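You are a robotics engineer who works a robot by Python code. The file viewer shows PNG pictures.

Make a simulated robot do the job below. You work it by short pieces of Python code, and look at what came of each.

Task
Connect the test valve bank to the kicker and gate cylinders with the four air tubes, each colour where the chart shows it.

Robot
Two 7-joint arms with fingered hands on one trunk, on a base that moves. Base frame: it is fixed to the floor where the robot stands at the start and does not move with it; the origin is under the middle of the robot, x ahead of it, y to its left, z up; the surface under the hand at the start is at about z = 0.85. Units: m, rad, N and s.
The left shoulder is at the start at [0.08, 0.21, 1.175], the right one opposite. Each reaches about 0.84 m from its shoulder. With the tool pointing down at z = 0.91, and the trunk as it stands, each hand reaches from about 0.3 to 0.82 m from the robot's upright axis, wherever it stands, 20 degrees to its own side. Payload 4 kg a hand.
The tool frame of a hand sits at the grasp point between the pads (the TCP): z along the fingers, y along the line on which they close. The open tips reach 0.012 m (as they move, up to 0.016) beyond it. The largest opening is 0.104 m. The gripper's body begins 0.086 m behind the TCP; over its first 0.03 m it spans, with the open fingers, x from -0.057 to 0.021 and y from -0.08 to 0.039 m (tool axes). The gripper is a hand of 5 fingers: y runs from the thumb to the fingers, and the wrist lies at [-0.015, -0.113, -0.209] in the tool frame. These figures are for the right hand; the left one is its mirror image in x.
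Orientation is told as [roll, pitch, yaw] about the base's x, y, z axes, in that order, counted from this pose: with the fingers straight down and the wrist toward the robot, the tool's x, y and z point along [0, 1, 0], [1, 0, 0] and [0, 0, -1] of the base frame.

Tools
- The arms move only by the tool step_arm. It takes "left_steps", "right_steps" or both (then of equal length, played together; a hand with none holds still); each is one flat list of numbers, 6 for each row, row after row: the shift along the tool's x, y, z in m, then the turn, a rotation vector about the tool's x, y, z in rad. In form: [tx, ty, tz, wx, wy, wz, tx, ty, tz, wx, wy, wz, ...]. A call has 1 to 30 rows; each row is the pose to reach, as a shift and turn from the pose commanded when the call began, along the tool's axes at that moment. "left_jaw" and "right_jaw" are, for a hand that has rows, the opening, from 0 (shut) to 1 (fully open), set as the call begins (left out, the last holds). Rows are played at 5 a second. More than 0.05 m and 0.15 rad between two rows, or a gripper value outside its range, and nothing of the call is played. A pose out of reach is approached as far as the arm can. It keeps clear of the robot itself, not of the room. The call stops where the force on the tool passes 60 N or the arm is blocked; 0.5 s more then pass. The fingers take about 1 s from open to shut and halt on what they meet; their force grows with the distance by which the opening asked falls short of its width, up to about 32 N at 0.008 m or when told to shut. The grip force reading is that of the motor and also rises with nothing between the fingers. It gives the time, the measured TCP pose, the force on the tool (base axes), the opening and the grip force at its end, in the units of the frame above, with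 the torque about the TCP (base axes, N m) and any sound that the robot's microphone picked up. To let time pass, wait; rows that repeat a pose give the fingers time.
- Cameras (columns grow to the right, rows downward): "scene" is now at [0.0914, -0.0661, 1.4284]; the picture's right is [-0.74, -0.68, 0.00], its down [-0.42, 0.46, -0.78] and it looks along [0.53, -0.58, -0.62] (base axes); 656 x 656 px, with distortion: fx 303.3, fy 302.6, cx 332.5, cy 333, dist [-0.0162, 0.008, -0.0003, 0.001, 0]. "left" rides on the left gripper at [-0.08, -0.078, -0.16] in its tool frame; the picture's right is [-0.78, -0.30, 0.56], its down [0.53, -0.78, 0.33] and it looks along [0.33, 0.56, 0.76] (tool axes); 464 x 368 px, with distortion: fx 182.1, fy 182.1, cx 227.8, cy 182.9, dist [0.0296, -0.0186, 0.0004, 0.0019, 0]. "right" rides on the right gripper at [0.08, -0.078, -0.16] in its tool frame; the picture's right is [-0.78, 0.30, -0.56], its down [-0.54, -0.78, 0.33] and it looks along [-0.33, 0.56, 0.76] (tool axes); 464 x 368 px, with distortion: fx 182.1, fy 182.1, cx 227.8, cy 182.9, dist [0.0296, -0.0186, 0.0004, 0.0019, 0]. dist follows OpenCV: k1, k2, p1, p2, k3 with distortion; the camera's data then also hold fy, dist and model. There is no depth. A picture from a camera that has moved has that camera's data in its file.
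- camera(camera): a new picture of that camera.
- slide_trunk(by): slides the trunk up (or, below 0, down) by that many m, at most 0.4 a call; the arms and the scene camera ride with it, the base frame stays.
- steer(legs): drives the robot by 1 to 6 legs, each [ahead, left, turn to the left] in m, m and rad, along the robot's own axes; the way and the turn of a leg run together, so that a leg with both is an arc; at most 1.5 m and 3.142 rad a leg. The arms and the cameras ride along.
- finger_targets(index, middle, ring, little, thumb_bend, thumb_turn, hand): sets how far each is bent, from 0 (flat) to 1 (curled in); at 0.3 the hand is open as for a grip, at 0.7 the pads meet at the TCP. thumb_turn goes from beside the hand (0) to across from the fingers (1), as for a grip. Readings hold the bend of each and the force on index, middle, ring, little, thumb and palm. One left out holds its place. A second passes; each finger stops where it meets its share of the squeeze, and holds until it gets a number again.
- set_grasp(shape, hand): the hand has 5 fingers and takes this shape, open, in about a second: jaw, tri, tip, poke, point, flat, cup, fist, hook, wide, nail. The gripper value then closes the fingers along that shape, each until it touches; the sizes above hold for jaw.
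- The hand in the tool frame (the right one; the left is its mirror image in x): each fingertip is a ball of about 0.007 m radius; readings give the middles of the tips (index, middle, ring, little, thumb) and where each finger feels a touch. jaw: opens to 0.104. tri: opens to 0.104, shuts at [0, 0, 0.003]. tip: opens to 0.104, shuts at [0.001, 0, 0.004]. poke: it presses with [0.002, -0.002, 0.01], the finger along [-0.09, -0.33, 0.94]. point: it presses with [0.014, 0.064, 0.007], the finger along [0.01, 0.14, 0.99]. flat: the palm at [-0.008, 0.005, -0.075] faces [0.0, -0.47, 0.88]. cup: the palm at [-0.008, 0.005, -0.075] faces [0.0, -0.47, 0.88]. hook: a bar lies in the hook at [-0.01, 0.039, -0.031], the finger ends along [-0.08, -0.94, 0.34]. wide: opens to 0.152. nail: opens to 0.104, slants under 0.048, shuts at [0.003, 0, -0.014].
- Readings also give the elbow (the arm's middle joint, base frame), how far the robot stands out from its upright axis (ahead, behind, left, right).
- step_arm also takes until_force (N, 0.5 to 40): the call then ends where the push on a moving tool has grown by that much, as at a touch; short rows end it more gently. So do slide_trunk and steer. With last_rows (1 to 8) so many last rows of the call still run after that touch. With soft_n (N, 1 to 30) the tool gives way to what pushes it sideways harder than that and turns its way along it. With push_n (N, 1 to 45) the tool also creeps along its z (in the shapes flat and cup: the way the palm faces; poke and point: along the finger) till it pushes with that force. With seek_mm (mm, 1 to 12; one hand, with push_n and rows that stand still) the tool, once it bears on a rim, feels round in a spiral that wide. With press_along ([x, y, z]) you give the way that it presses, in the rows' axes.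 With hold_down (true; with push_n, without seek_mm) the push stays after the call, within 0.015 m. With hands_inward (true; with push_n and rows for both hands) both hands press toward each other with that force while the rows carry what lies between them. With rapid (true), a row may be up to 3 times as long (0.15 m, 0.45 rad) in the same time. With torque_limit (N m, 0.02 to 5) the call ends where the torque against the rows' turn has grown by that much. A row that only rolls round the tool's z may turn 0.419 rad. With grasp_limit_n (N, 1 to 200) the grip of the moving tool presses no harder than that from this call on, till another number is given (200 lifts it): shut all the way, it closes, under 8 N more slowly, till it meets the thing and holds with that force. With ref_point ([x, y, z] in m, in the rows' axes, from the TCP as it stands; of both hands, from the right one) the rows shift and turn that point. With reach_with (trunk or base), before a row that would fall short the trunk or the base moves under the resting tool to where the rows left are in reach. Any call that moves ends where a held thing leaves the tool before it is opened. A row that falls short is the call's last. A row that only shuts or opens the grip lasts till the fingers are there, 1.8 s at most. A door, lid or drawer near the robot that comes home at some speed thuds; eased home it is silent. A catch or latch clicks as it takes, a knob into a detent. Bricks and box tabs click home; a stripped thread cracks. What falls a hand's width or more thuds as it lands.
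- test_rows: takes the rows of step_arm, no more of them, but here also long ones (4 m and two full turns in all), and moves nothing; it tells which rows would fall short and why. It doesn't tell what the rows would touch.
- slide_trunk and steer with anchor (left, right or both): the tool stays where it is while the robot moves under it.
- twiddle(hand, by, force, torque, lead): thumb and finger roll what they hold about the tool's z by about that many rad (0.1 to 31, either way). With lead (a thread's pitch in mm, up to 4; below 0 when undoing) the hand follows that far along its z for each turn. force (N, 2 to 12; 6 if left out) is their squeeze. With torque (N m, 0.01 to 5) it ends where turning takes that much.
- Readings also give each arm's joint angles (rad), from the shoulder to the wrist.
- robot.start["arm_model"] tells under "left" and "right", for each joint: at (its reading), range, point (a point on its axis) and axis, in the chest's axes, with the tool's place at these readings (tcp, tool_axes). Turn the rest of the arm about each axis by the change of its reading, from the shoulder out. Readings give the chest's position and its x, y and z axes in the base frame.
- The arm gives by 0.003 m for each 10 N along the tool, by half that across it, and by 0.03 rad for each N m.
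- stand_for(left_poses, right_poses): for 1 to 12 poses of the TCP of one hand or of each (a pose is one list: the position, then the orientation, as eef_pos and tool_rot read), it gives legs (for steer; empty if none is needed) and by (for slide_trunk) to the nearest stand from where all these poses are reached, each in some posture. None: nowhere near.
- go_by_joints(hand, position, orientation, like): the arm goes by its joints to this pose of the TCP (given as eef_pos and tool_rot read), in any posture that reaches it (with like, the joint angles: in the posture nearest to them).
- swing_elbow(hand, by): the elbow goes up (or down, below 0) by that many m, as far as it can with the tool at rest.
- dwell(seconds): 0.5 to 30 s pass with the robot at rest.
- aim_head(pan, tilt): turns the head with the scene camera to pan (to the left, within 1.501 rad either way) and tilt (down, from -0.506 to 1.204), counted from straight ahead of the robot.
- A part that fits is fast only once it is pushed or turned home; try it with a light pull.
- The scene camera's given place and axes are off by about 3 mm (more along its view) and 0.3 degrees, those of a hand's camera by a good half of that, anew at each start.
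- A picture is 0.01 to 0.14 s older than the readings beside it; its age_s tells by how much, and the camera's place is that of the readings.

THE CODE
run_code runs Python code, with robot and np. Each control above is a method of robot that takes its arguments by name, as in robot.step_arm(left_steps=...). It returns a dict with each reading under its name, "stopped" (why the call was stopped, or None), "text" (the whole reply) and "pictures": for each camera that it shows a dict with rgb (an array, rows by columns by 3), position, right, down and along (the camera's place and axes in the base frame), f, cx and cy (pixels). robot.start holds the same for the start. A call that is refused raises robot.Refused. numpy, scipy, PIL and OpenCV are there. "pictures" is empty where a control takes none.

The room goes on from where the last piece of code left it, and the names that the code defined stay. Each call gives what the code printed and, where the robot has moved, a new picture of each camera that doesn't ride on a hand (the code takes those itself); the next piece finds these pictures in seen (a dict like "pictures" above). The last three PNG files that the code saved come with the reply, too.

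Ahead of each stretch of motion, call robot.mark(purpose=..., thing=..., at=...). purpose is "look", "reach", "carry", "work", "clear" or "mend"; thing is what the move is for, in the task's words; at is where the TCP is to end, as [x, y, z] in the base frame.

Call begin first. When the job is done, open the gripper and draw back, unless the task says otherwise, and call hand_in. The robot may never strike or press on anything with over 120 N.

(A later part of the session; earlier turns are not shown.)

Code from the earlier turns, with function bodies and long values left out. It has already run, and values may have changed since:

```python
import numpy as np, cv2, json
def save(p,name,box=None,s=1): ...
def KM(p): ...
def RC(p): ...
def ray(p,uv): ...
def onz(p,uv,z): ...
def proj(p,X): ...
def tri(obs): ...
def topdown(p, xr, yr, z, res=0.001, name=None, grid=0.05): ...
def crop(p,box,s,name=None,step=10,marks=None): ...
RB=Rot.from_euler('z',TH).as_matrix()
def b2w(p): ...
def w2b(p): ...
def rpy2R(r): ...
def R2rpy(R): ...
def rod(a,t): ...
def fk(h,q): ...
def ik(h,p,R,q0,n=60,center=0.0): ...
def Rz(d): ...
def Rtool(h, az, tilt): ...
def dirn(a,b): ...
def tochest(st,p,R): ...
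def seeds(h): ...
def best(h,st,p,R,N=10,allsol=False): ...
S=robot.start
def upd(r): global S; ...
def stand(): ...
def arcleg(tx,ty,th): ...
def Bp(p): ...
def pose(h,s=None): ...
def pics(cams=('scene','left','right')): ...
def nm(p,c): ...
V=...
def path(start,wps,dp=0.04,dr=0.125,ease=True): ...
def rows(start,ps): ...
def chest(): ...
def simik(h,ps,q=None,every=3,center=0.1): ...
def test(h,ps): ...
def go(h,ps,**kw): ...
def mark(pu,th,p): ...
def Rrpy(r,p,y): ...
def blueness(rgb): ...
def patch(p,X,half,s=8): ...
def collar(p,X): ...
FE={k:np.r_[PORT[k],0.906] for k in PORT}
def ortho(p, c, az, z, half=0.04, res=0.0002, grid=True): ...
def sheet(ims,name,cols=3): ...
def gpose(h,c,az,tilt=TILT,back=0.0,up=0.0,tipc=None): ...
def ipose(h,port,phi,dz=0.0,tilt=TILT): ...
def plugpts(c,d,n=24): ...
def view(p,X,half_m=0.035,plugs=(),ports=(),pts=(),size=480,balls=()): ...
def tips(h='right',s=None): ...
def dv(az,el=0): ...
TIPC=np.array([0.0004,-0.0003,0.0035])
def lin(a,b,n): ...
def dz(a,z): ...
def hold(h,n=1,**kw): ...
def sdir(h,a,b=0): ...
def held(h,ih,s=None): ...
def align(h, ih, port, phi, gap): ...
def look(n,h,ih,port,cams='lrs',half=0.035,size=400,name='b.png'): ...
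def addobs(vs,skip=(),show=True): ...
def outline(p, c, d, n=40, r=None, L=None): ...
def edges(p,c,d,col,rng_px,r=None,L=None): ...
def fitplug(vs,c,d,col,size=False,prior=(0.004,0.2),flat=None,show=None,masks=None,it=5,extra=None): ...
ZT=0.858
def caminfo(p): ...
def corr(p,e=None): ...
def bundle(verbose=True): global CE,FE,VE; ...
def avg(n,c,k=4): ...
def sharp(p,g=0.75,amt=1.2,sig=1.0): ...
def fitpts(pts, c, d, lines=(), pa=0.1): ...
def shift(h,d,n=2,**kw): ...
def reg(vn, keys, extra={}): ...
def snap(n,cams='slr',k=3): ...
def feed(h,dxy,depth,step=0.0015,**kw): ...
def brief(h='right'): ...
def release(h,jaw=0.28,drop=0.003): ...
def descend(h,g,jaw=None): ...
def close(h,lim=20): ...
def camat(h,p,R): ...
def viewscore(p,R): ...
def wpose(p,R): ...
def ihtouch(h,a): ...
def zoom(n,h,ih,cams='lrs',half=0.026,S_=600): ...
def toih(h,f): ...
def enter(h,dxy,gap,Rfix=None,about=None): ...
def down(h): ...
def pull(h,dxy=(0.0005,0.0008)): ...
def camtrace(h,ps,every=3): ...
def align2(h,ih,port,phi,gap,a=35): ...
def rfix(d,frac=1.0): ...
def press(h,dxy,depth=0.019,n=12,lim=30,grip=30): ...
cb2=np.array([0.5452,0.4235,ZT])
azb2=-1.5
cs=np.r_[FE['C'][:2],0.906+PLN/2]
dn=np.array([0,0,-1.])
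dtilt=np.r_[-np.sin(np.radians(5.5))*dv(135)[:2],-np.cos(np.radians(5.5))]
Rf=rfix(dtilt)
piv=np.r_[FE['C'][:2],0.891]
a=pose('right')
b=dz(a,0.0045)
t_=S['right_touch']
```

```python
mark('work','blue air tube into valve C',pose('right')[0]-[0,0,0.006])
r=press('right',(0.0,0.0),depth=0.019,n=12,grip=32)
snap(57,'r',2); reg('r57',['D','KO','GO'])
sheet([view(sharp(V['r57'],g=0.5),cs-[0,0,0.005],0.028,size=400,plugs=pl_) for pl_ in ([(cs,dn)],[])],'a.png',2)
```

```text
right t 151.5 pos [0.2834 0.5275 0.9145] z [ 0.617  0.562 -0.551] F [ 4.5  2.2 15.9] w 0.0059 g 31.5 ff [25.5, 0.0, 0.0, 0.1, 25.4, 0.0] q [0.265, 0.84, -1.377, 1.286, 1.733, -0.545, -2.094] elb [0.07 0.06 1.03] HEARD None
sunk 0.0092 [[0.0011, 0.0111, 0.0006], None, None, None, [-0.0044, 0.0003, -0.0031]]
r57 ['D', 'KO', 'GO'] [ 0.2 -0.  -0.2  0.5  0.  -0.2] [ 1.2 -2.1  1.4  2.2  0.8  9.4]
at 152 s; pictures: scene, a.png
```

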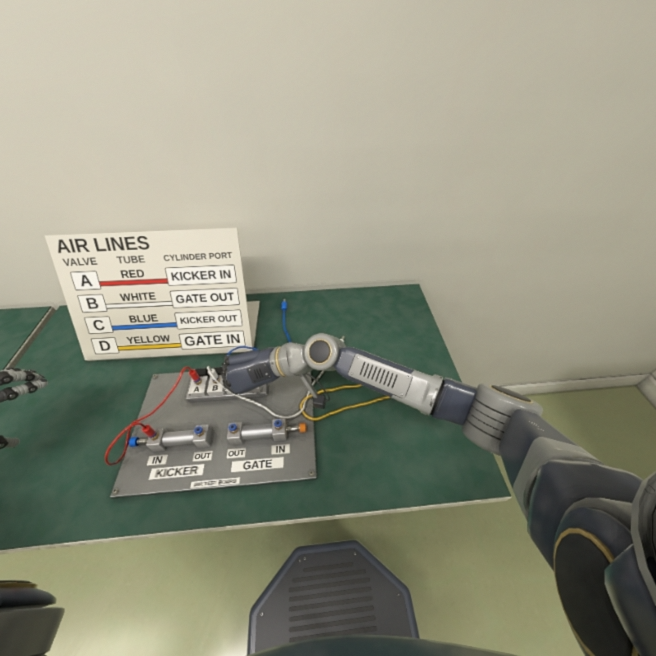

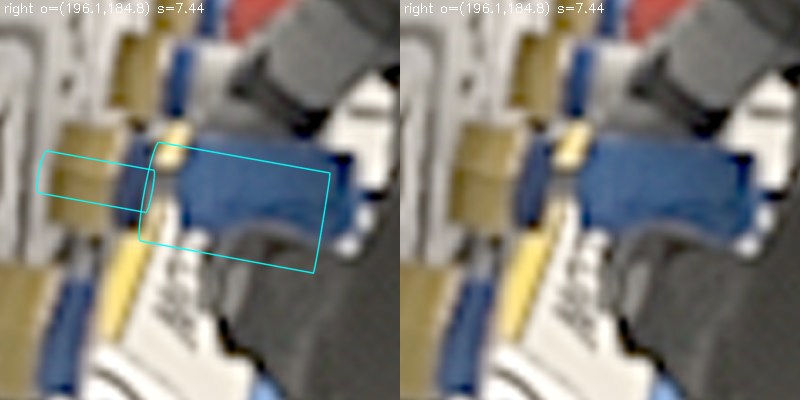

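```python
mark('mend','blue air tube',np.r_[FE['C'][:2],0.927])
a=pose('right')
go('right',lin(a,dz(a,0.011),3))
a=pose('right'); b=dz(a,0.005)
go('right',[a,b,b],right_jaw=0.21)
a=pose('right'); Rn=Rtool('right',38,24)
tipmid=a[0]+a[1]@TIPC; print(tipmid)
goal=np.r_[FE['C'][:2]+0.0008*dv(38)[:2],0.9235]
b=(goal-Rn@TIPC,Rn)
go('right',path(a,[b])); print(tips())
snap(58,'lrs',2); reg('r58',['D','KO','GO']); reg('l58',['KO','GO','GI'])
cs2=cs+[0,0,0.005]
sheet([view(sharp(V[v],g=0.6),cs2,0.04,size=500,plugs=[(cs2,dn)],balls=tips()) for v in ('l58','r58')]+[view(sharp(V[v],g=0.6),cs2,0.04,size=500) for v in ('l58','r58')],'a.png',2); save(V['r58'],'b.png',s=2)
```

```text
right t 152.5 pos [0.2846 0.5266 0.9179] z [ 0.615  0.556 -0.559] F [5.8 1.6 0.6] w 0.0058 g 32.4 ff [26.1, 0.0, 0.0, 0.0, 25.9, 0.0] q [0.267, 0.855, -1.386, 1.3, 1.709, -0.55, -2.053] elb [0.07 0.06 1.04] HEARD None
right t 155.5 pos [0.2805 0.527  0.9231] z [ 0.613  0.558 -0.559] F [-0.2  0.1  0.3] w 0.0207 g 0.0 ff [0.1, 0.0, 0.1, 0.0, 0.0, 0.0] q [0.271, 0.864, -1.389, 1.316, 1.695, -0.553, -2.03] elb [0.07 0.06 1.03] HEARD None
[0.28265006 0.52862769 0.92078014]
right t 157.1 pos [0.2777 0.5278 0.9259] z [ 0.319  0.253 -0.913] F [-0.5 -0.2 -0.9] w 0.0207 g 0.0 ff [0.1, 0.1, 0.0, 0.0, 0.0, 0.0] q [-0.019, 1.243, -1.415, 1.004, 1.787, -0.99, -1.555] elb [0.15 0.13 1.13] HEARD None
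[array([0.2678203 , 0.54303286, 0.92230033]), array([0.29078284, 0.51414273, 0.92329657])]
r58 ['D', 'KO', 'GO'] [ 0.1 -0.1  0.   0.2 -0.2 -0.1] [ 0.  -0.2  0.9  0.3 -0.   3.8]
l58 ['KO', 'GO', 'GI'] [-0.1  0.  -0.1  0.1  0.1 -0.1] [-1.1  0.5  0.6 -0.5  0.7 -0.6]
at 157 s; pictures: scene, a.png, b.png
```

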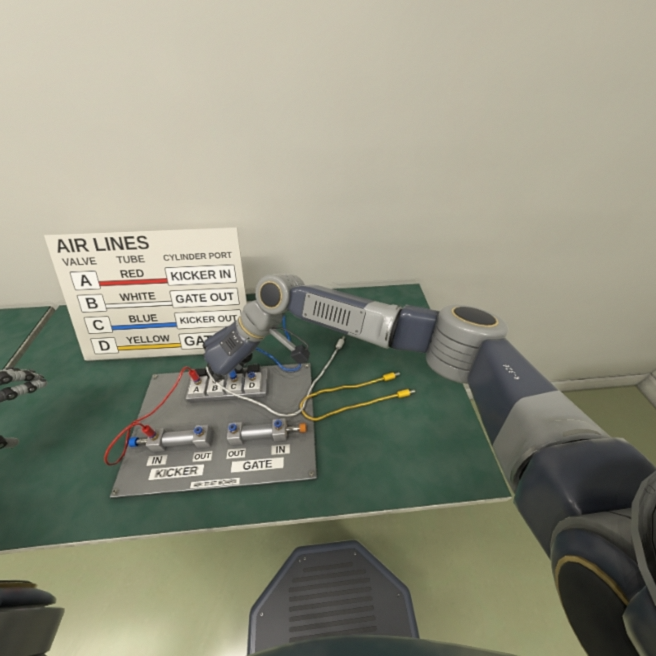

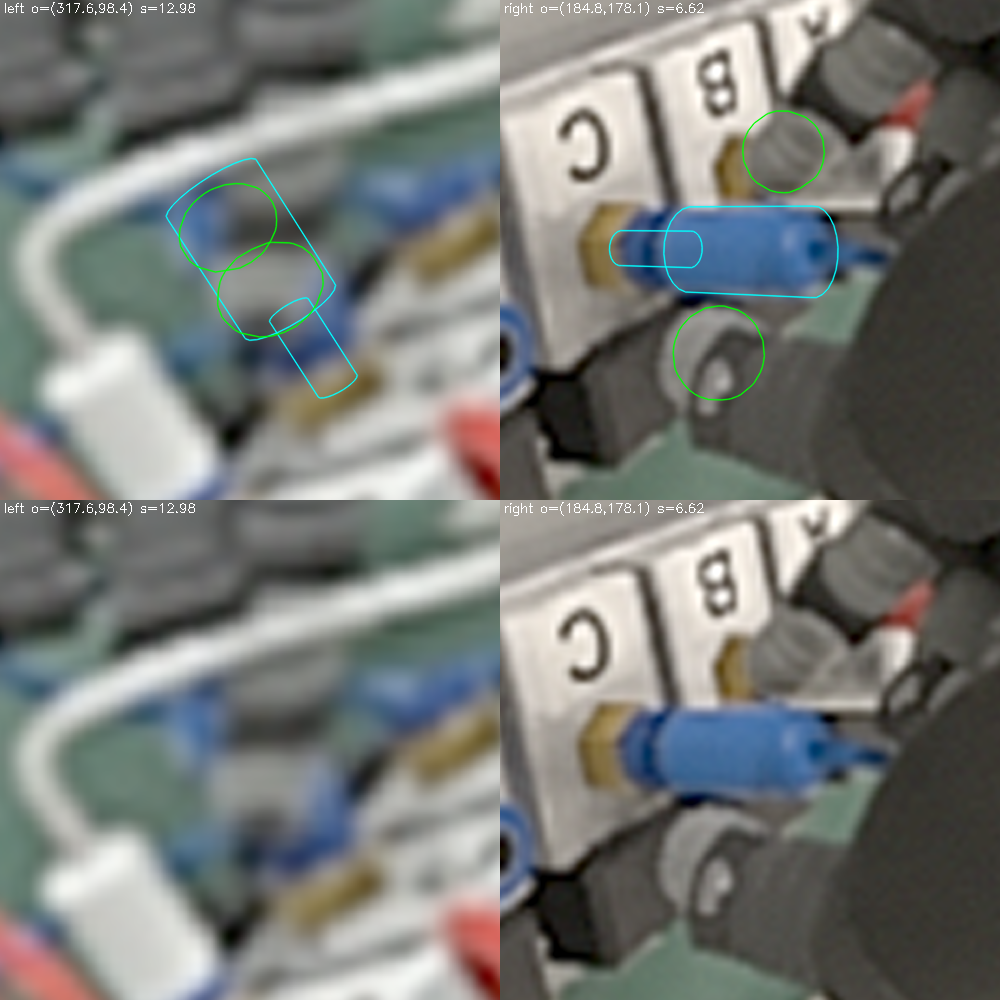

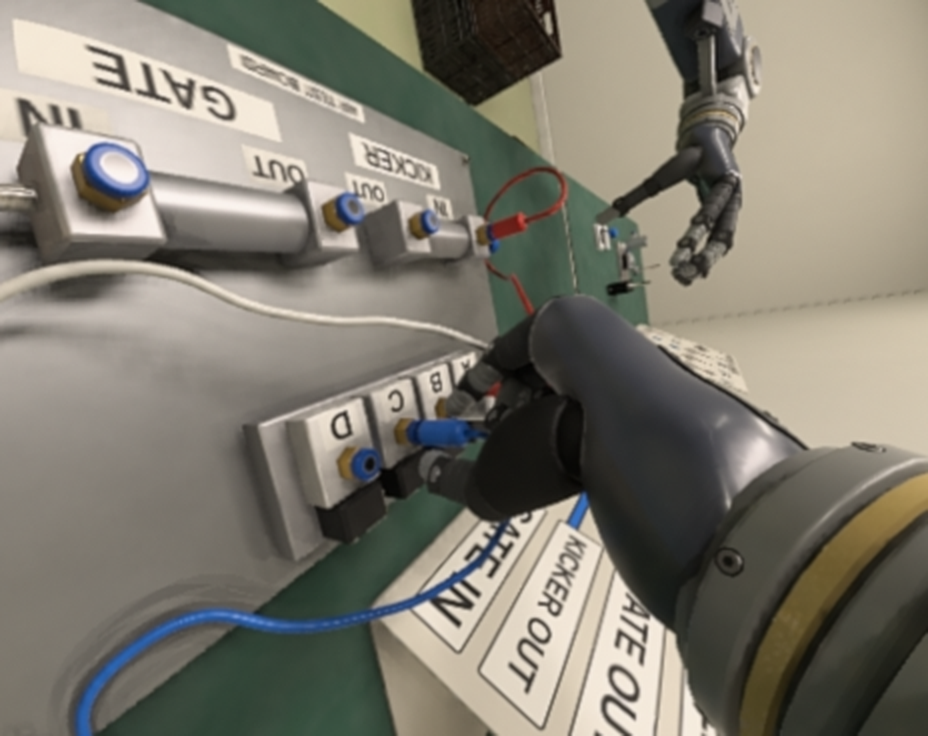

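```python
close('right',32)
t_=S['right_touch']; ch=np.linalg.norm(np.array(t_[0])-np.array(t_[4])); F=np.array(S['right_wrist_force'])@RB; print('chord',ch)
if ch>0.0125 and np.linalg.norm(F[:2])<2.5:
    mark('work','blue air tube into valve C',pose('right')[0]-[0,0,0.006])
    r=press('right',(-0.0005,-0.0005),depth=0.019,n=12,grip=32)
snap(59,'r',2); reg('r59',['D','KO','GO'])
sheet([view(sharp(V['r59'],g=0.6),cs,0.035,size=450,plugs=pl_) for pl_ in ([(cs,dn)],[])],'a.png',2)
```

```text
right t 159.0 pos [0.2779 0.5278 0.9257] z [ 0.319  0.253 -0.913] F [-0.5 -0.9 -0.3] w 0.0048 g 31.8 ff [30.0, 0.0, 0.1, 0.0, 30.2, 0.0] q [-0.019, 1.241, -1.415, 1.004, 1.787, -0.99, -1.557] elb [0.15 0.13 1.13] HEARD None
[[0.0006, 0.0068, 0.0042], None, None, None, [-0.0001, -0.0063, 0.0028]] [0.0004, 0.0112, 0.0042] [0.0, -0.0114, 0.0026]
chord 0.013193180056377613
right t 161.7 pos [0.2776 0.5261 0.9212] z [ 0.327  0.266 -0.907] F [ 2.5 -1.8 22.5] w 0.0052 g 31.9 ff [29.9, 0.0, 0.0, 0.1, 34.3, 0.1] q [-0.014, 1.216, -1.407, 1.0, 1.778, -0.974, -1.578] elb [0.14 0.13 1.12] HEARD None
sunk 0.0045 [[-0.0003, 0.0086, 0.0035], None, None, None, [-0.0023, -0.0059, 0.002]]
r59 ['D', 'KO', 'GO'] [ 0.2 -0.   0.1  0.3 -0.3 -0.2] [ 0.9 -1.  -0.6  0.1 -0.8  2.5]
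at 162 s; pictures: scene, a.png
```

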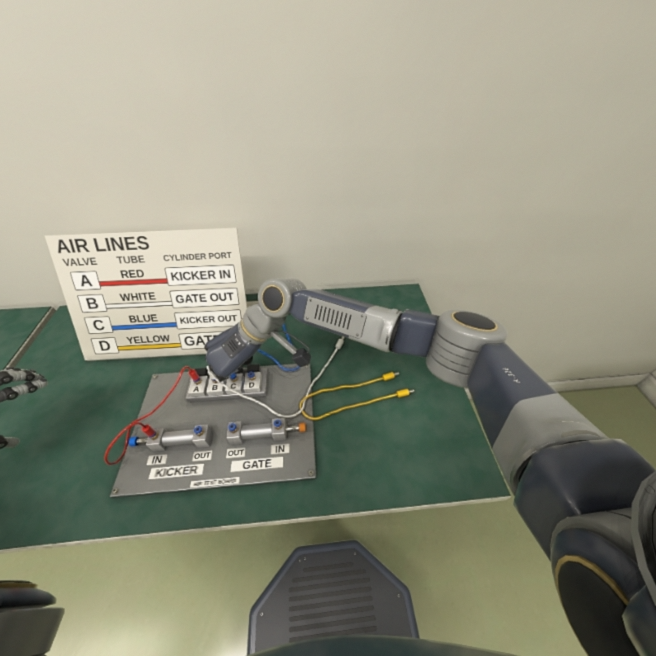

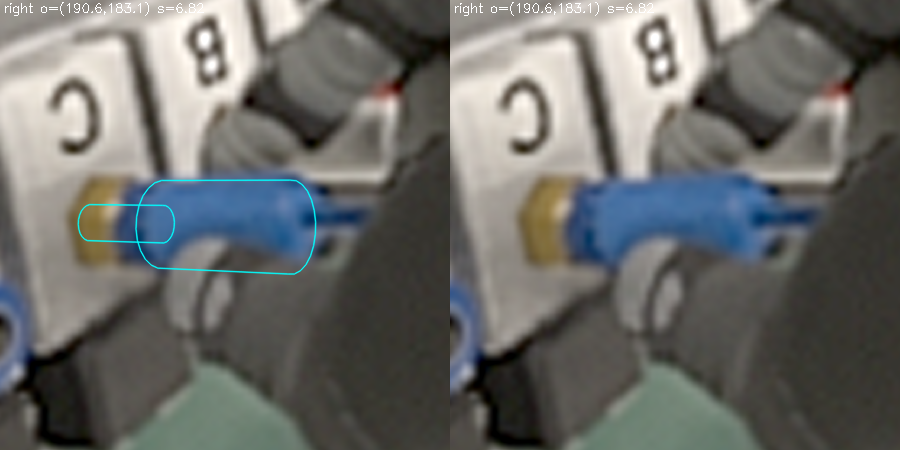

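```python
r=press('right',(0.0009,-0.0009),depth=0.007,n=5,grip=32,lim=14)
snap(60,'r',2); reg('r60',['D','KO','GO'])
sheet([view(sharp(V['r60'],g=0.6),cs,0.035,size=450,plugs=pl_) for pl_ in ([(cs,dn)],[])],'a.png',2)
```

```text
right t 163.1 pos [0.2768 0.525  0.9182] z [ 0.326  0.27  -0.906] F [-1.  -4.9 29. ] w 0.0056 g 31.5 ff [31.0, 0.0, 0.1, 0.0, 34.5, 0.1] q [-0.012, 1.206, -1.401, 0.991, 1.78, -0.972, -1.592] elb [0.14 0.13 1.12] HEARD None
sunk 0.003 [[0.0001, 0.0092, 0.0036], None, None, None, [-0.0036, -0.0043, 0.0017]]
r60 ['D', 'KO', 'GO'] [ 0.1 -0.1 -0.   0.3 -0.1 -0.2] [ 1.  -2.1  0.8  0.1 -0.1  2.3]
at 163 s; pictures: scene, a.png
```

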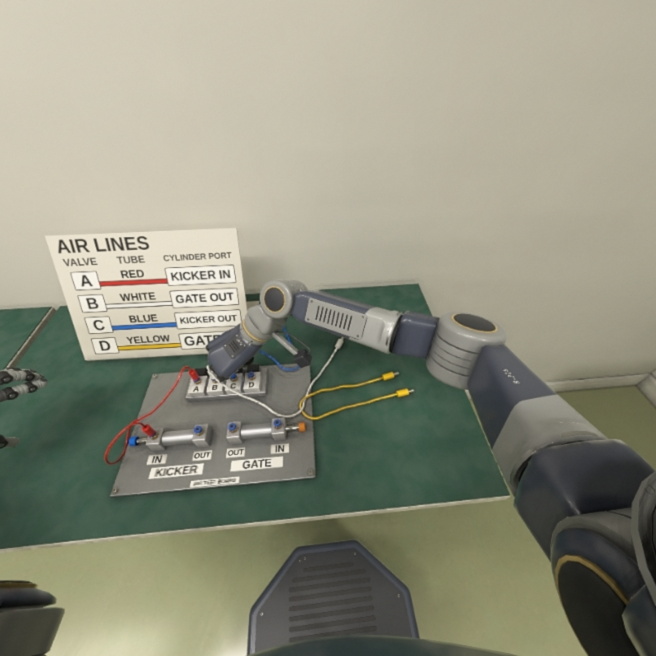

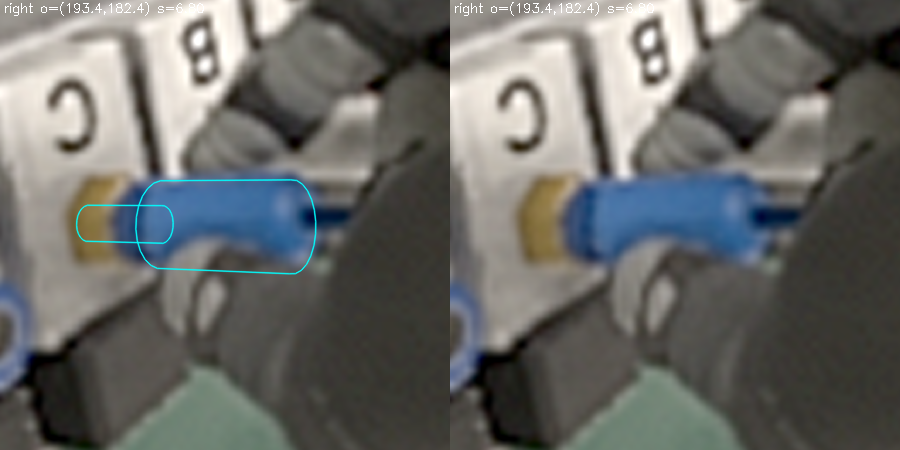

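```python
upd(robot.dwell(seconds=0.5)); brief()
def wrench(h='right',lever=0.02):
    t,R=pose(h); F=np.array(S[h+'_wrist_force'])@RB; T=np.array(S[h+'_wrist_torque'])@RB; tt=S.get(h+'_touch')
    m=R@((np.array(tt[0])+np.array(tt[4]))/2); ph=m-[0,0,lever]
    print('F',F.round(1),'T',T.round(3),'M grip',(T-np.cross(m,F)).round(3),'M hole',(T-np.cross(ph,F)).round(3)); return F,T-np.cross(ph,F)
wrench()
snap(61,'lr',3); reg('r61',['D','KO','GO']); reg('l61',['KO','GO','GI'])
sheet([view(sharp(V[v],g=0.7),cs+[0,0,0.002],0.03,size=400,plugs=[(cs+[0,0,g_],dn)] if g_ is not None else []) for v,g_ in (('r58',0.005),('r61',0.003),('l61',0.003),('r58',None),('r61',None),('l61',None))],'a.png',3)
```

```text
right t 163.6 pos [0.2769 0.5249 0.9178] z [ 0.326  0.27  -0.906] F [-0.1 -3.8 29.4] w 0.0056 g 32.8 ff [31.1, 0.1, 0.1, 0.1, 34.5, 0.1] q [-0.012, 1.206, -1.401, 0.991, 1.78, -0.972, -1.593] elb [0.14 0.13 1.12] HEARD None
F [-0.1 -3.8 29.4] T [ 0.205  0.055 -0.03 ] M grip [ 0.085  0.074 -0.028] M hole [ 0.162  0.072 -0.028]
r61 ['D', 'KO', 'GO'] [ 0.1 -0.1  0.   0.2 -0.1 -0.1] [ 0.8 -2.   0.7 -0.6 -0.5  2.2]
l61 ['KO', 'GO', 'GI'] [-0.1  0.   0.   0.  -0.  -0.1] [-0.4  0.   0.1 -0.7  0.1  0.5]
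at 164 s; pictures: scene, a.png
```

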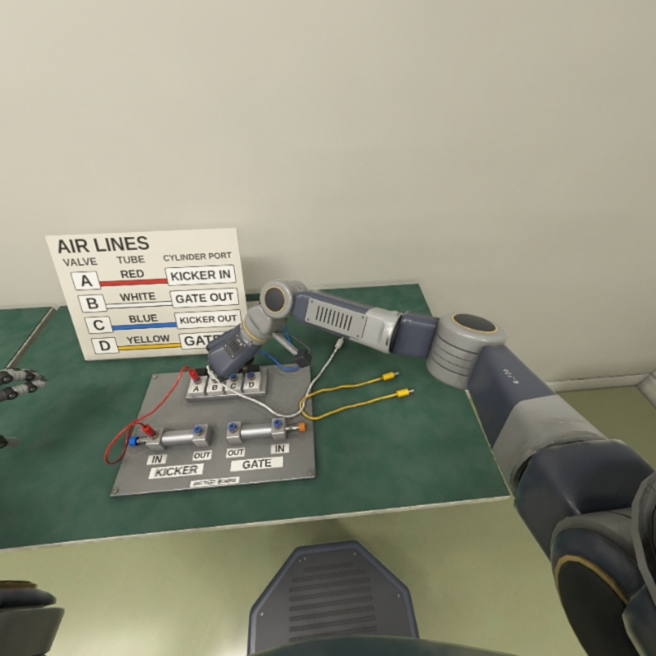

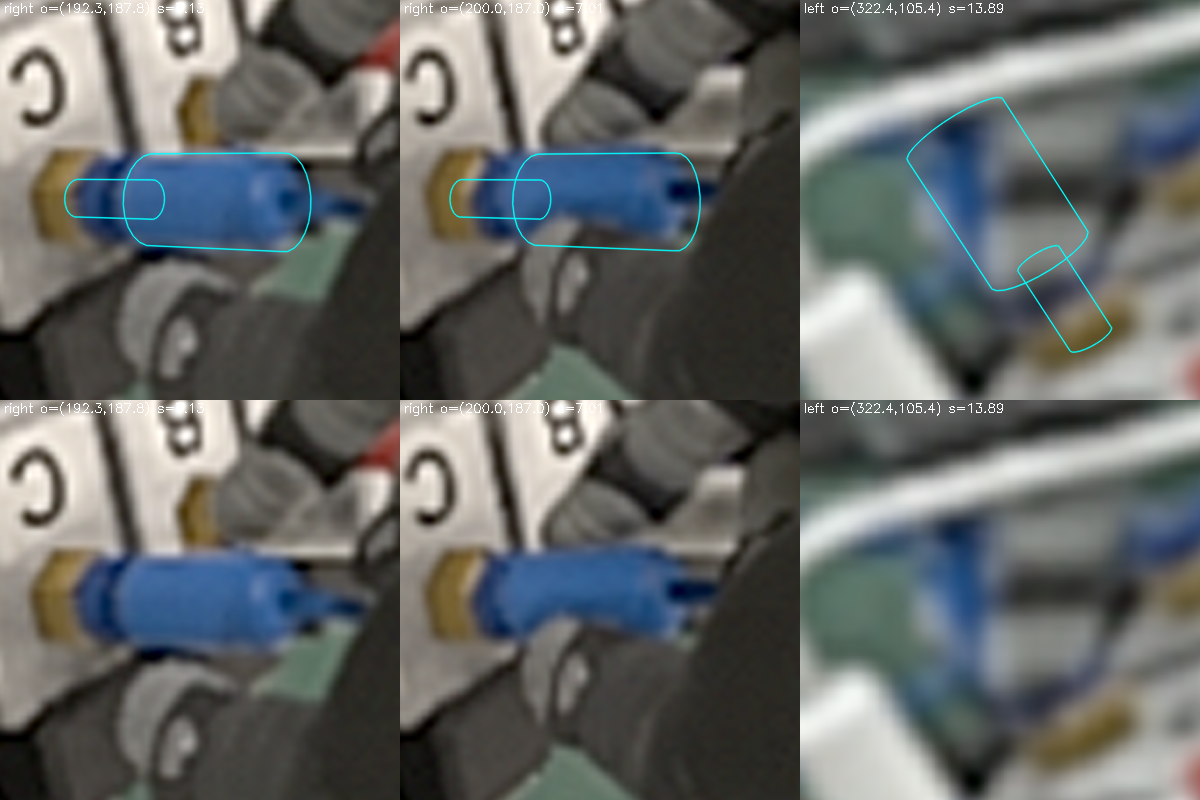

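```python
a=pose('right'); b=(a[0]+0.0022*dv(-66),a[1])
go('right',lin(a,b,4)+[b,b]); wrench()
snap(62,'r',3); reg('r62',['D','KO','GO'])
sheet([view(sharp(V[v],g=0.7),cs+[0,0,0.002],0.03,size=450,plugs=[(cs+[0,0,g_],dn)] if g_ is not None else []) for v,g_ in (('r62',0.0),('r62',None))],'a.png',2)
```

```text
right t 164.9 pos [0.2771 0.5246 0.9177] z [ 0.322  0.27  -0.907] F [-1.2 -2.3 26.7] w 0.0057 g 32.7 ff [31.3, 0.0, 0.0, 0.0, 32.5, 0.1] q [-0.01, 1.204, -1.398, 0.991, 1.782, -0.977, -1.597] elb [0.14 0.13 1.12] HEARD None
F [-1.2 -2.3 26.7] T [ 0.158  0.089 -0.02 ] M grip [ 0.052  0.11  -0.023] M hole [ 0.099  0.087 -0.023]
r62 ['D', 'KO', 'GO'] [ 0.1  0.  -0.   0.1 -0.  -0.1] [-0.1 -0.1 -0.3  0.8  0.9  1.3]
at 165 s; pictures: scene, a.png
```

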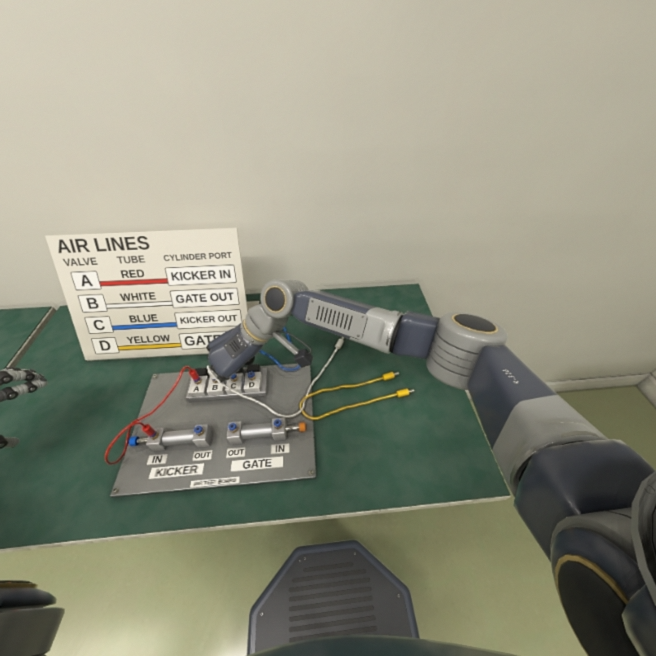

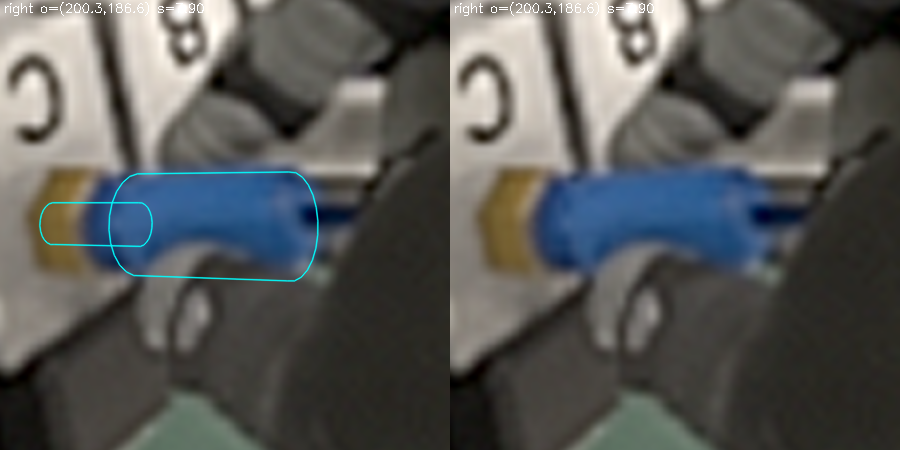

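```python
a=pose('right'); dtilt=np.r_[-np.sin(np.radians(4))*dv(131)[:2],-np.cos(np.radians(4))]
Rf=rfix(dtilt); piv=np.r_[FE['C'][:2],0.895]
b=(piv+Rf@(a[0]-piv)+[-0.0003,-0.0008,-0.002],Rf@a[1]); print(b[0]-a[0])
go('right',lin(a,b,5)+[b,b],until_force=10); wrench()
snap(63,'r',3); reg('r63',['D','KO','GO'])
sheet([view(sharp(V[v],g=0.7),cs+[0,0,0.002],0.03,size=450,plugs=[(cs+[0,0,g_],dn)] if g_ is not None else []) for v,g_ in (('r63',0.0),('r63',None))],'a.png',2)
```

```text
[ 0.00073727 -0.00199324 -0.0020874 ]
right t 166.5 pos [0.2798 0.522  0.9165] z [ 0.283  0.315 -0.906] F [-2.7 -4.5 27.3] w 0.0065 g 31.8 ff [30.6, 0.1, 0.1, 0.0, 31.8, 0.0] q [0.002, 1.168, -1.356, 0.962, 1.827, -0.995, -1.66] elb [0.14 0.12 1.11] HEARD None
F [-2.7 -4.5 27.3] T [ 0.263  0.123 -0.05 ] M grip [ 0.099  0.114 -0.068] M hole [ 0.19   0.059 -0.068]
r63 ['D', 'KO', 'GO'] [ 0.2 -0.1 -0.   0.3 -0.1 -0.1] [ 0.1 -0.9  0.6  0.6  0.8  3.9]
at 167 s; pictures: scene, a.png
```

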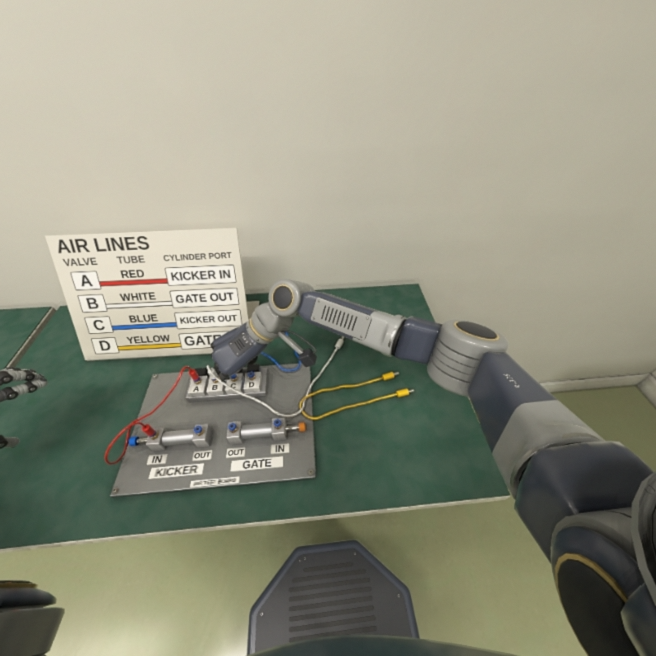

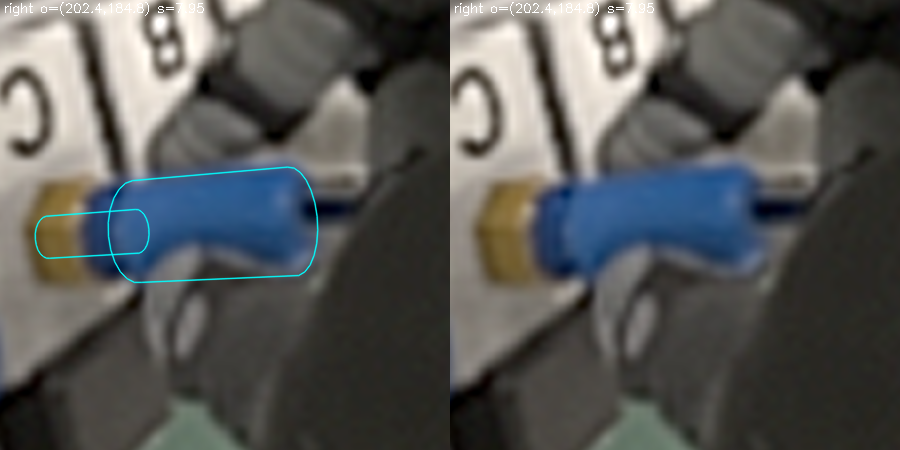

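```python
a=pose('right'); b=(a[0]+[0,0.001,0.016],a[1])
go('right',lin(a,b,6)+[b,b]); wrench()
snap(64,'r',3); reg('r64',['D','KO','GO'])
sheet([view(sharp(V[v],g=0.7),cs+[0,0,0.002],0.03,size=450,plugs=[(cs+[0,0,g_],dn)] if g_ is not None else []) for v,g_ in (('r64',0.0),('r64',None))],'a.png',2)
```

```text
right t 168.2 pos [0.2803 0.5238 0.9171] z [ 0.279  0.301 -0.912] F [-0.7  1.1  4.4] w 0.0064 g 32.3 ff [29.7, 0.0, 0.0, 0.0, 28.3, 0.1] q [0.002, 1.187, -1.375, 0.967, 1.836, -1.0, -1.641] elb [0.14 0.12 1.12] HEARD None
F [-0.7  1.1  4.4] T [0.1   0.097 0.   ] M grip [ 0.073  0.096 -0.004] M hole [ 0.051  0.082 -0.004]
r64 ['D', 'KO', 'GO'] [ 0.2 -0.  -0.1  0.3 -0.1 -0.2] [ 0.6 -2.1  0.5 -0.   0.9  3. ]
at 168 s; pictures: scene, a.png
```

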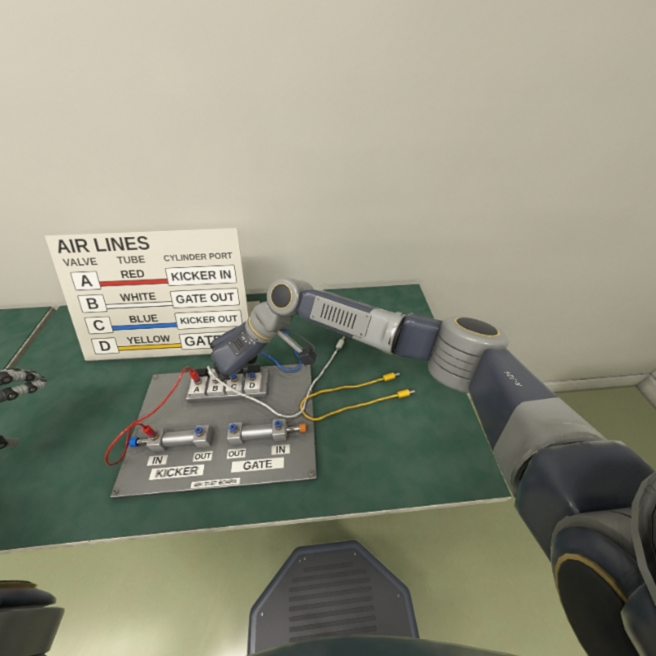

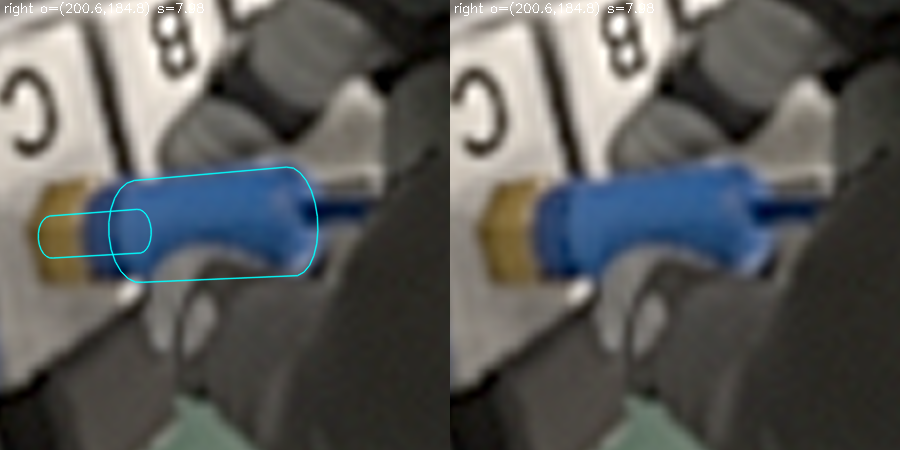

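```python
def strip(v,port,z0=0.888,z1=0.945,w=0.012,res=0.0001,g=0.6):
    p=corr(V[v]); c=np.r_[FE[port][:2],0]; a=np.array(p['position'])-c; a[2]=0; a/=np.linalg.norm(a); b=np.cross([0,0,1.],a)
    zs=np.arange(z1,z0,-res); ws=np.arange(-w,w,res*1.5)
    dep=np.sqrt(np.maximum(0.007**2-ws**2,0))
    X=c+zs[:,None,None]*np.array([0,0,1.])+ws[None,:,None]*b+dep[None,:,None]*a
    uv=proj(p,X.reshape(-1,3)).astype(np.float32).reshape(len(zs),len(ws),2)
    im=np.ascontiguousarray(cv2.remap(sharp(p,g=g)['rgb'],uv[...,0],uv[...,1],cv2.INTER_CUBIC))
    for z in np.arange(0.89,z1,0.005):
        r=int((z1-z)/res); cv2.line(im,(0,r),(12,r),(255,255,0),1); cv2.putText(im,'%d'%round((z-0.9)*1000),(13,r+4),0,0.35,(255,255,0),1)
    cv2.putText(im,v+port,(50,12),0,0.45,(0,255,0),1); return im
sheet([strip(v,k) for v,k in [('r41','B'),('r51','C'),('r52','C'),('r54','C'),('r56','C'),('r57','C'),('r41','A'),('r58','C'),('r59','C'),('r61','C'),('r62','C'),('r63','C'),('r64','C'),('r36','B')]],'a.png',7)
```

```text
at 168 s; pictures: a.png
```

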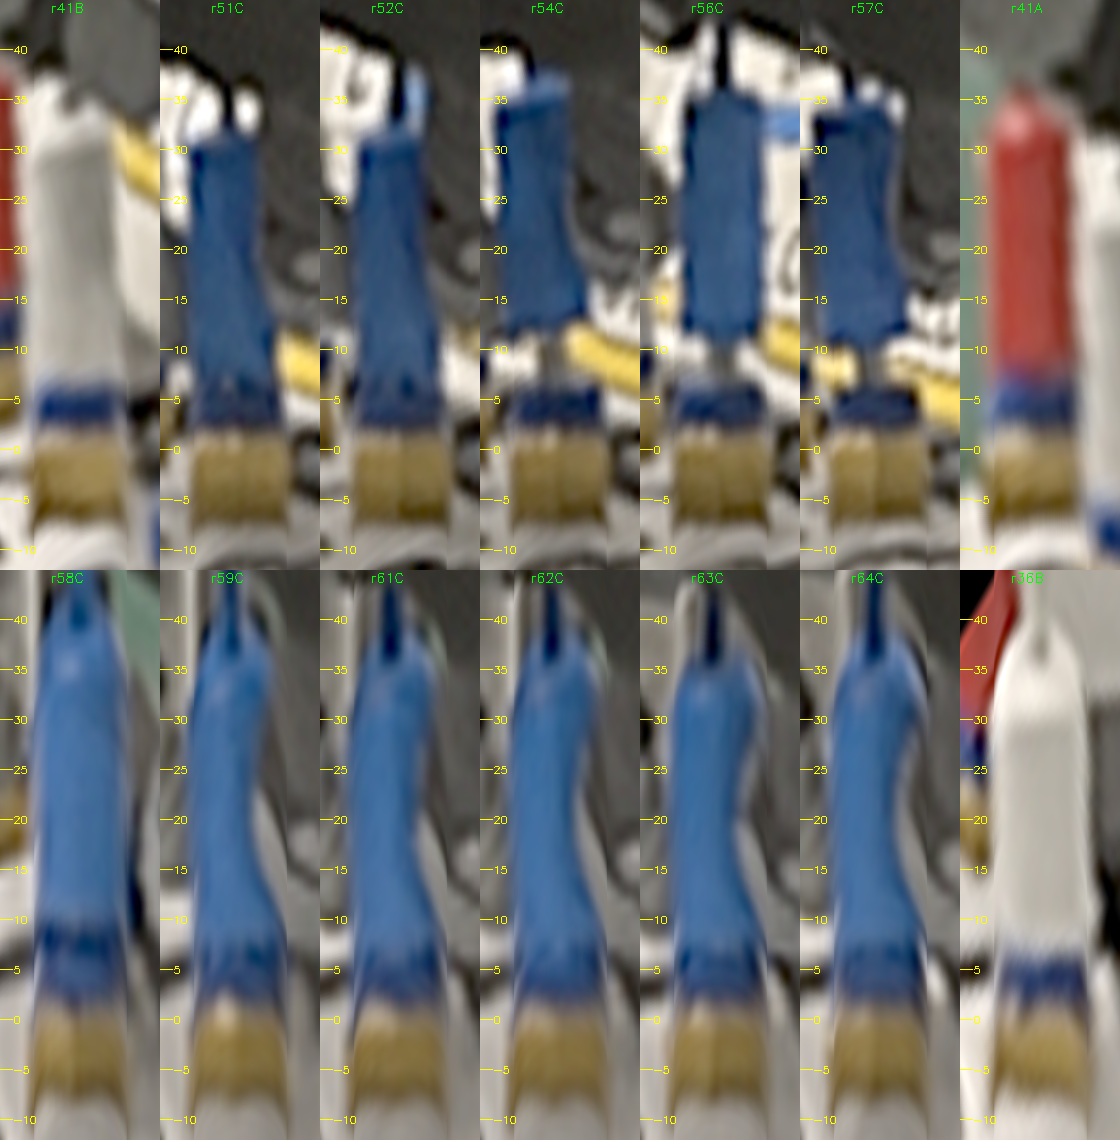

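```python
a=pose('right'); b=dz(a,0.003)
Rn=Rtool('right',38,24); goal=np.r_[FE['C'][:2]+0.0005*dv(38)[:2],0.9215]
cpos=(goal-Rn@TIPC,Rn)
go('right',[b,b]+lin(b,cpos,2),right_jaw=0.21); print(tips())
snap(65,'lr',3); reg('r65',['D','KO','GO']); reg('l65',['KO','GO','GI'])
sheet([strip(v,k) for v,k in [('r58','C'),('r64','C'),('r65','C'),('r36','B'),('l65','C'),('l65','B')]],'a.png',6)
sheet([view(sharp(V[v],g=0.7),cs+[0,0,0.002],0.03,size=450,plugs=[(cs+[0,0,g_],dn)] if g_ is not None else []) for v,g_ in (('r65',0.0),('r65',None))],'b.png',2)
```

```text
right t 169.5 pos [0.2798 0.5254 0.9233] z [ 0.319  0.251 -0.914] F [ 0.4  1.  -0.6] w 0.0217 g 0.1 ff [0.0, 0.0, 0.1, 0.0, 0.0, 0.1] q [-0.017, 1.23, -1.407, 0.995, 1.78, -0.998, -1.569] elb [0.14 0.13 1.13] HEARD None
[array([0.26947783, 0.54145323, 0.91829394]), array([0.29315607, 0.51223919, 0.92063926])]
r65 ['D', 'KO', 'GO'] [ 0.1 -0.1  0.   0.3 -0.1 -0.1] [ 0.2 -0.8  0.5  0.6 -0.   1.2]
l65 ['KO', 'GO', 'GI'] [-0.  -0.  -0.1  0.1  0.2 -0. ] [-0.3  0.5  0.2 -0.4 -1.  -2.2]
at 169 s; pictures: scene, a.png, b.png
```

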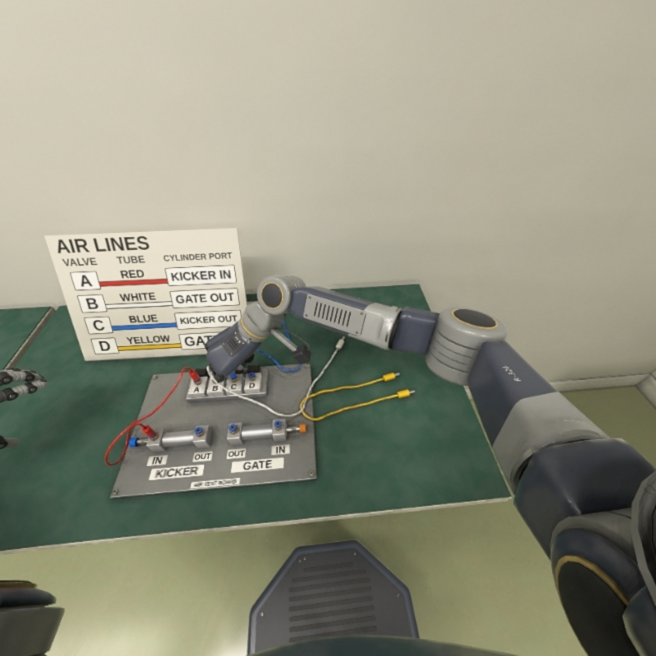

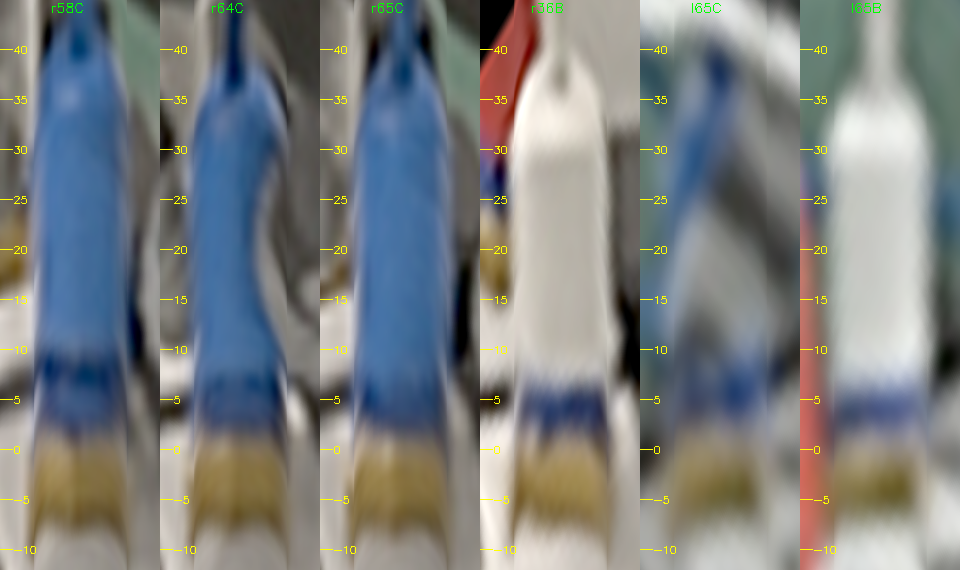

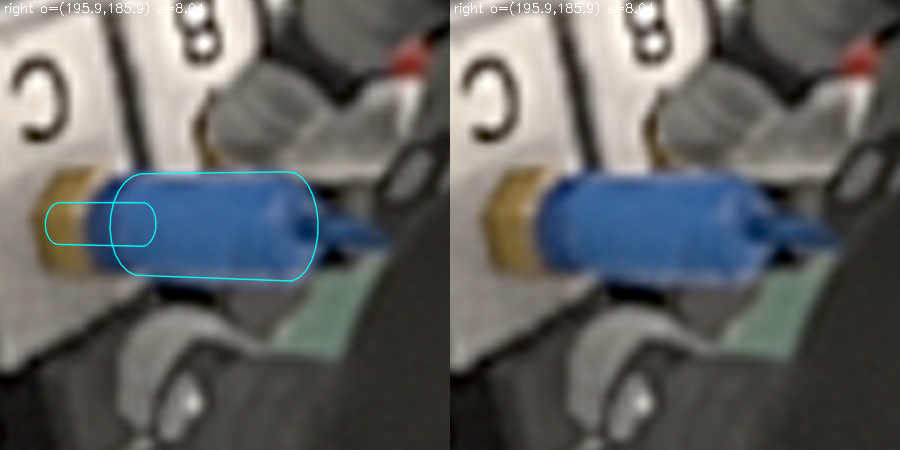

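```python
mark('work','blue air tube',pose('right')[0]+[0,0,0.003])
a=pose('right'); b=(a[0]+0.0009*dv(128),a[1])
go('right',[b]*5,right_jaw=0.0,grasp_limit_n=16); print(S.get('right_touch'))
def tug(h,f=4.0,up=0.0105,n=14):
    a=pose(h); r=go(h,lin(a,dz(a,up),n),until_force=f); print('rose',round(pose(h)[0][2]-a[0][2],4)); return r
tug('right')
snap(66,'r',3); reg('r66',['D','KO','GO'])
sheet([strip(v,k) for v,k in [('r58','C'),('r64','C'),('r65','C'),('r66','C')]],'a.png',4)
```

```text
right t 171.4 pos [0.2782 0.5249 0.9234] z [ 0.322  0.25  -0.913] F [-0.7 -1.1 -0.1] w 0.0098 g 15.9 ff [14.8, 0.1, 0.1, 0.0, 14.9, 0.0] q [-0.019, 1.23, -1.408, 1.0, 1.773, -0.993, -1.564] elb [0.15 0.13 1.13] HEARD None
[[-0.0005, 0.0078, 0.0041], None, None, None, [0.0003, -0.0061, 0.003]]
STOPPED: stopped in row 5 (right hand): the force on the tool changed by as much as was asked; the commanded pose now lies on the row's line, as far along as the tool got
right t 172.9 pos [0.2797 0.527  0.9247] z [ 0.324  0.251 -0.912] F [0.6 2.6 0.1] w 0.0088 g 16.1 ff [13.2, 0.0, 0.0, 0.0, 13.1, 0.0] q [-0.019, 1.23, -1.405, 1.0, 1.772, -0.993, -1.562] elb [0.14 0.13 1.13] HEARD None
rose 0.0013
r66 ['D', 'KO', 'GO'] [ 0.1 -0.  -0.   0.2 -0.1 -0.1] [-0.  -0.9  0.2  0.2  0.6  1.6]
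at 173 s; pictures: scene, a.png
```

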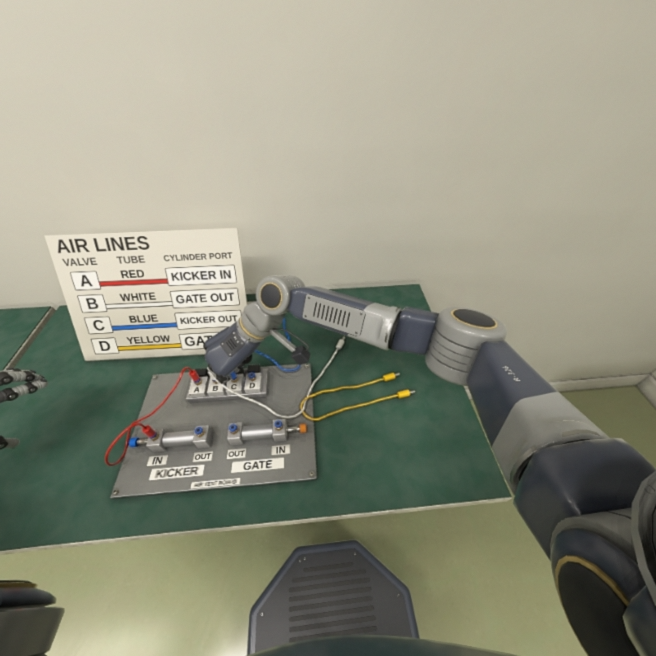

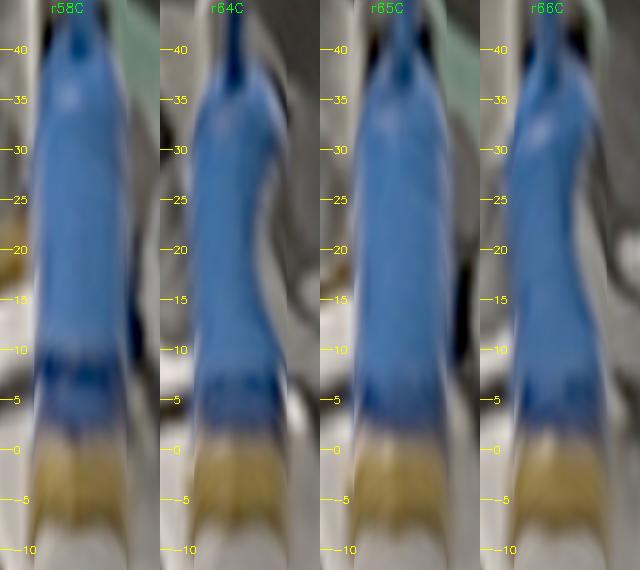

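```python
a=pose('right'); mark('clear','blue air tube',a[0]-0.04*a[1][:,2])
release('right',0.26,0.0)
snap(67,'s',2); reg('s67',['GI','GO','KO'])
sheet([ortho(sharp(V['s52']),cb2,azb2,ZT,half=0.05,res=0.00025),ortho(sharp(V['s67']),cb2,azb2,ZT,half=0.05,res=0.00025)],'b.png',2)
a=pose('right')
pre=gpose('right',cb2,azb2,back=0.02,up=0.02)
mark('reach','blue air tube',gpose('right',cb2,azb2)[0])
ps=path(a,[(a[0]-0.045*a[1][:,2],a[1]),(np.array([0.34,0.44,1.02]),Rtool('right',15,32)),(np.array([0.44,0.422,1.0]),Rtool('right',0,42)),dz(pre,0.07)])
print(len(ps)); simik('right',ps,every=4); camtrace('right',ps)
r=robot.test_rows(right_steps=rows(pose('right'),ps)); print(r['text'][:200])
if 'every row is in reach' in r['text']:
    go('right',ps)
    snap(68,'slr',1); save(V['r68'],'a.png',s=2); save(V['l68'],'c.png',s=2)
```

```text
right t 174.3 pos [0.2796 0.5261 0.9246] z [ 0.324  0.249 -0.913] F [-0.2 -0.5 -0.1] w 0.0293 g 0.1 ff [0.1, 0.1, 0.1, 0.0, 0.1, 0.1] q [-0.019, 1.232, -1.405, 1.0, 1.77, -0.995, -1.56] elb [0.15 0.13 1.13] HEARD None
s67 ['GI', 'GO', 'KO'] [-0.   0.   0.  -0.   0.1  0. ] [ 0.   0.1  0.   0.2 -0.1  0.1]
11
0 err 0.0000 mg 0.94 [ 0.01  1.22 -1.35  1.06  1.71 -1.04 -1.51] elb [0.14 0.12 1.13] wr [0.28 0.39 1.14]
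4 err 0.0000 mg 0.90 [ 0.28  1.26 -1.28  1.36  1.42 -0.98 -1.09] elb [0.13 0.05 1.14] wr [0.27 0.31 1.21]
8 err 0.0000 mg 0.94 [ 0.14  1.22 -1.25  0.98  1.16 -0.65 -1.08] elb [0.14 0.09 1.13] wr [0.34 0.31 1.15]
10 err 0.0000 mg 0.60 [-0.01  1.21 -1.16  0.64  1.32 -0.53 -1.41] elb [0.14 0.13 1.12] wr [0.38 0.31 1.12]
cam [(0.21, 0.38, 1.06), (0.2, 0.33, 1.11), (0.25, 0.33, 1.09), (0.34, 0.35, 1.02), (0.35, 0.35, 1.01)]
every row is in reach
right fingertips at the last pose, as now bent (base frame): [[0.644, -0.781, 0.961], [0.634, -0.741, 1.001], [0.63, -0.744, 1.02], [0.626, -0.747, 1.033], [0.605, -0.763, 0.962]
right t 177.1 pos [0.5253 0.4236 0.9635] z [ 0.737 -0.023 -0.676] F [-0.5 -0.   0. ] w 0.0293 g 0.0 ff [0.1, 0.0, 0.1, 0.0, 0.0, 0.0] q [0.017, 1.283, -1.386, 0.672, 1.466, -0.468, -1.328] elb [0.15 0.12 1.14] HEARD None
at 177 s; pictures: scene, b.png, a.png, c.png
```

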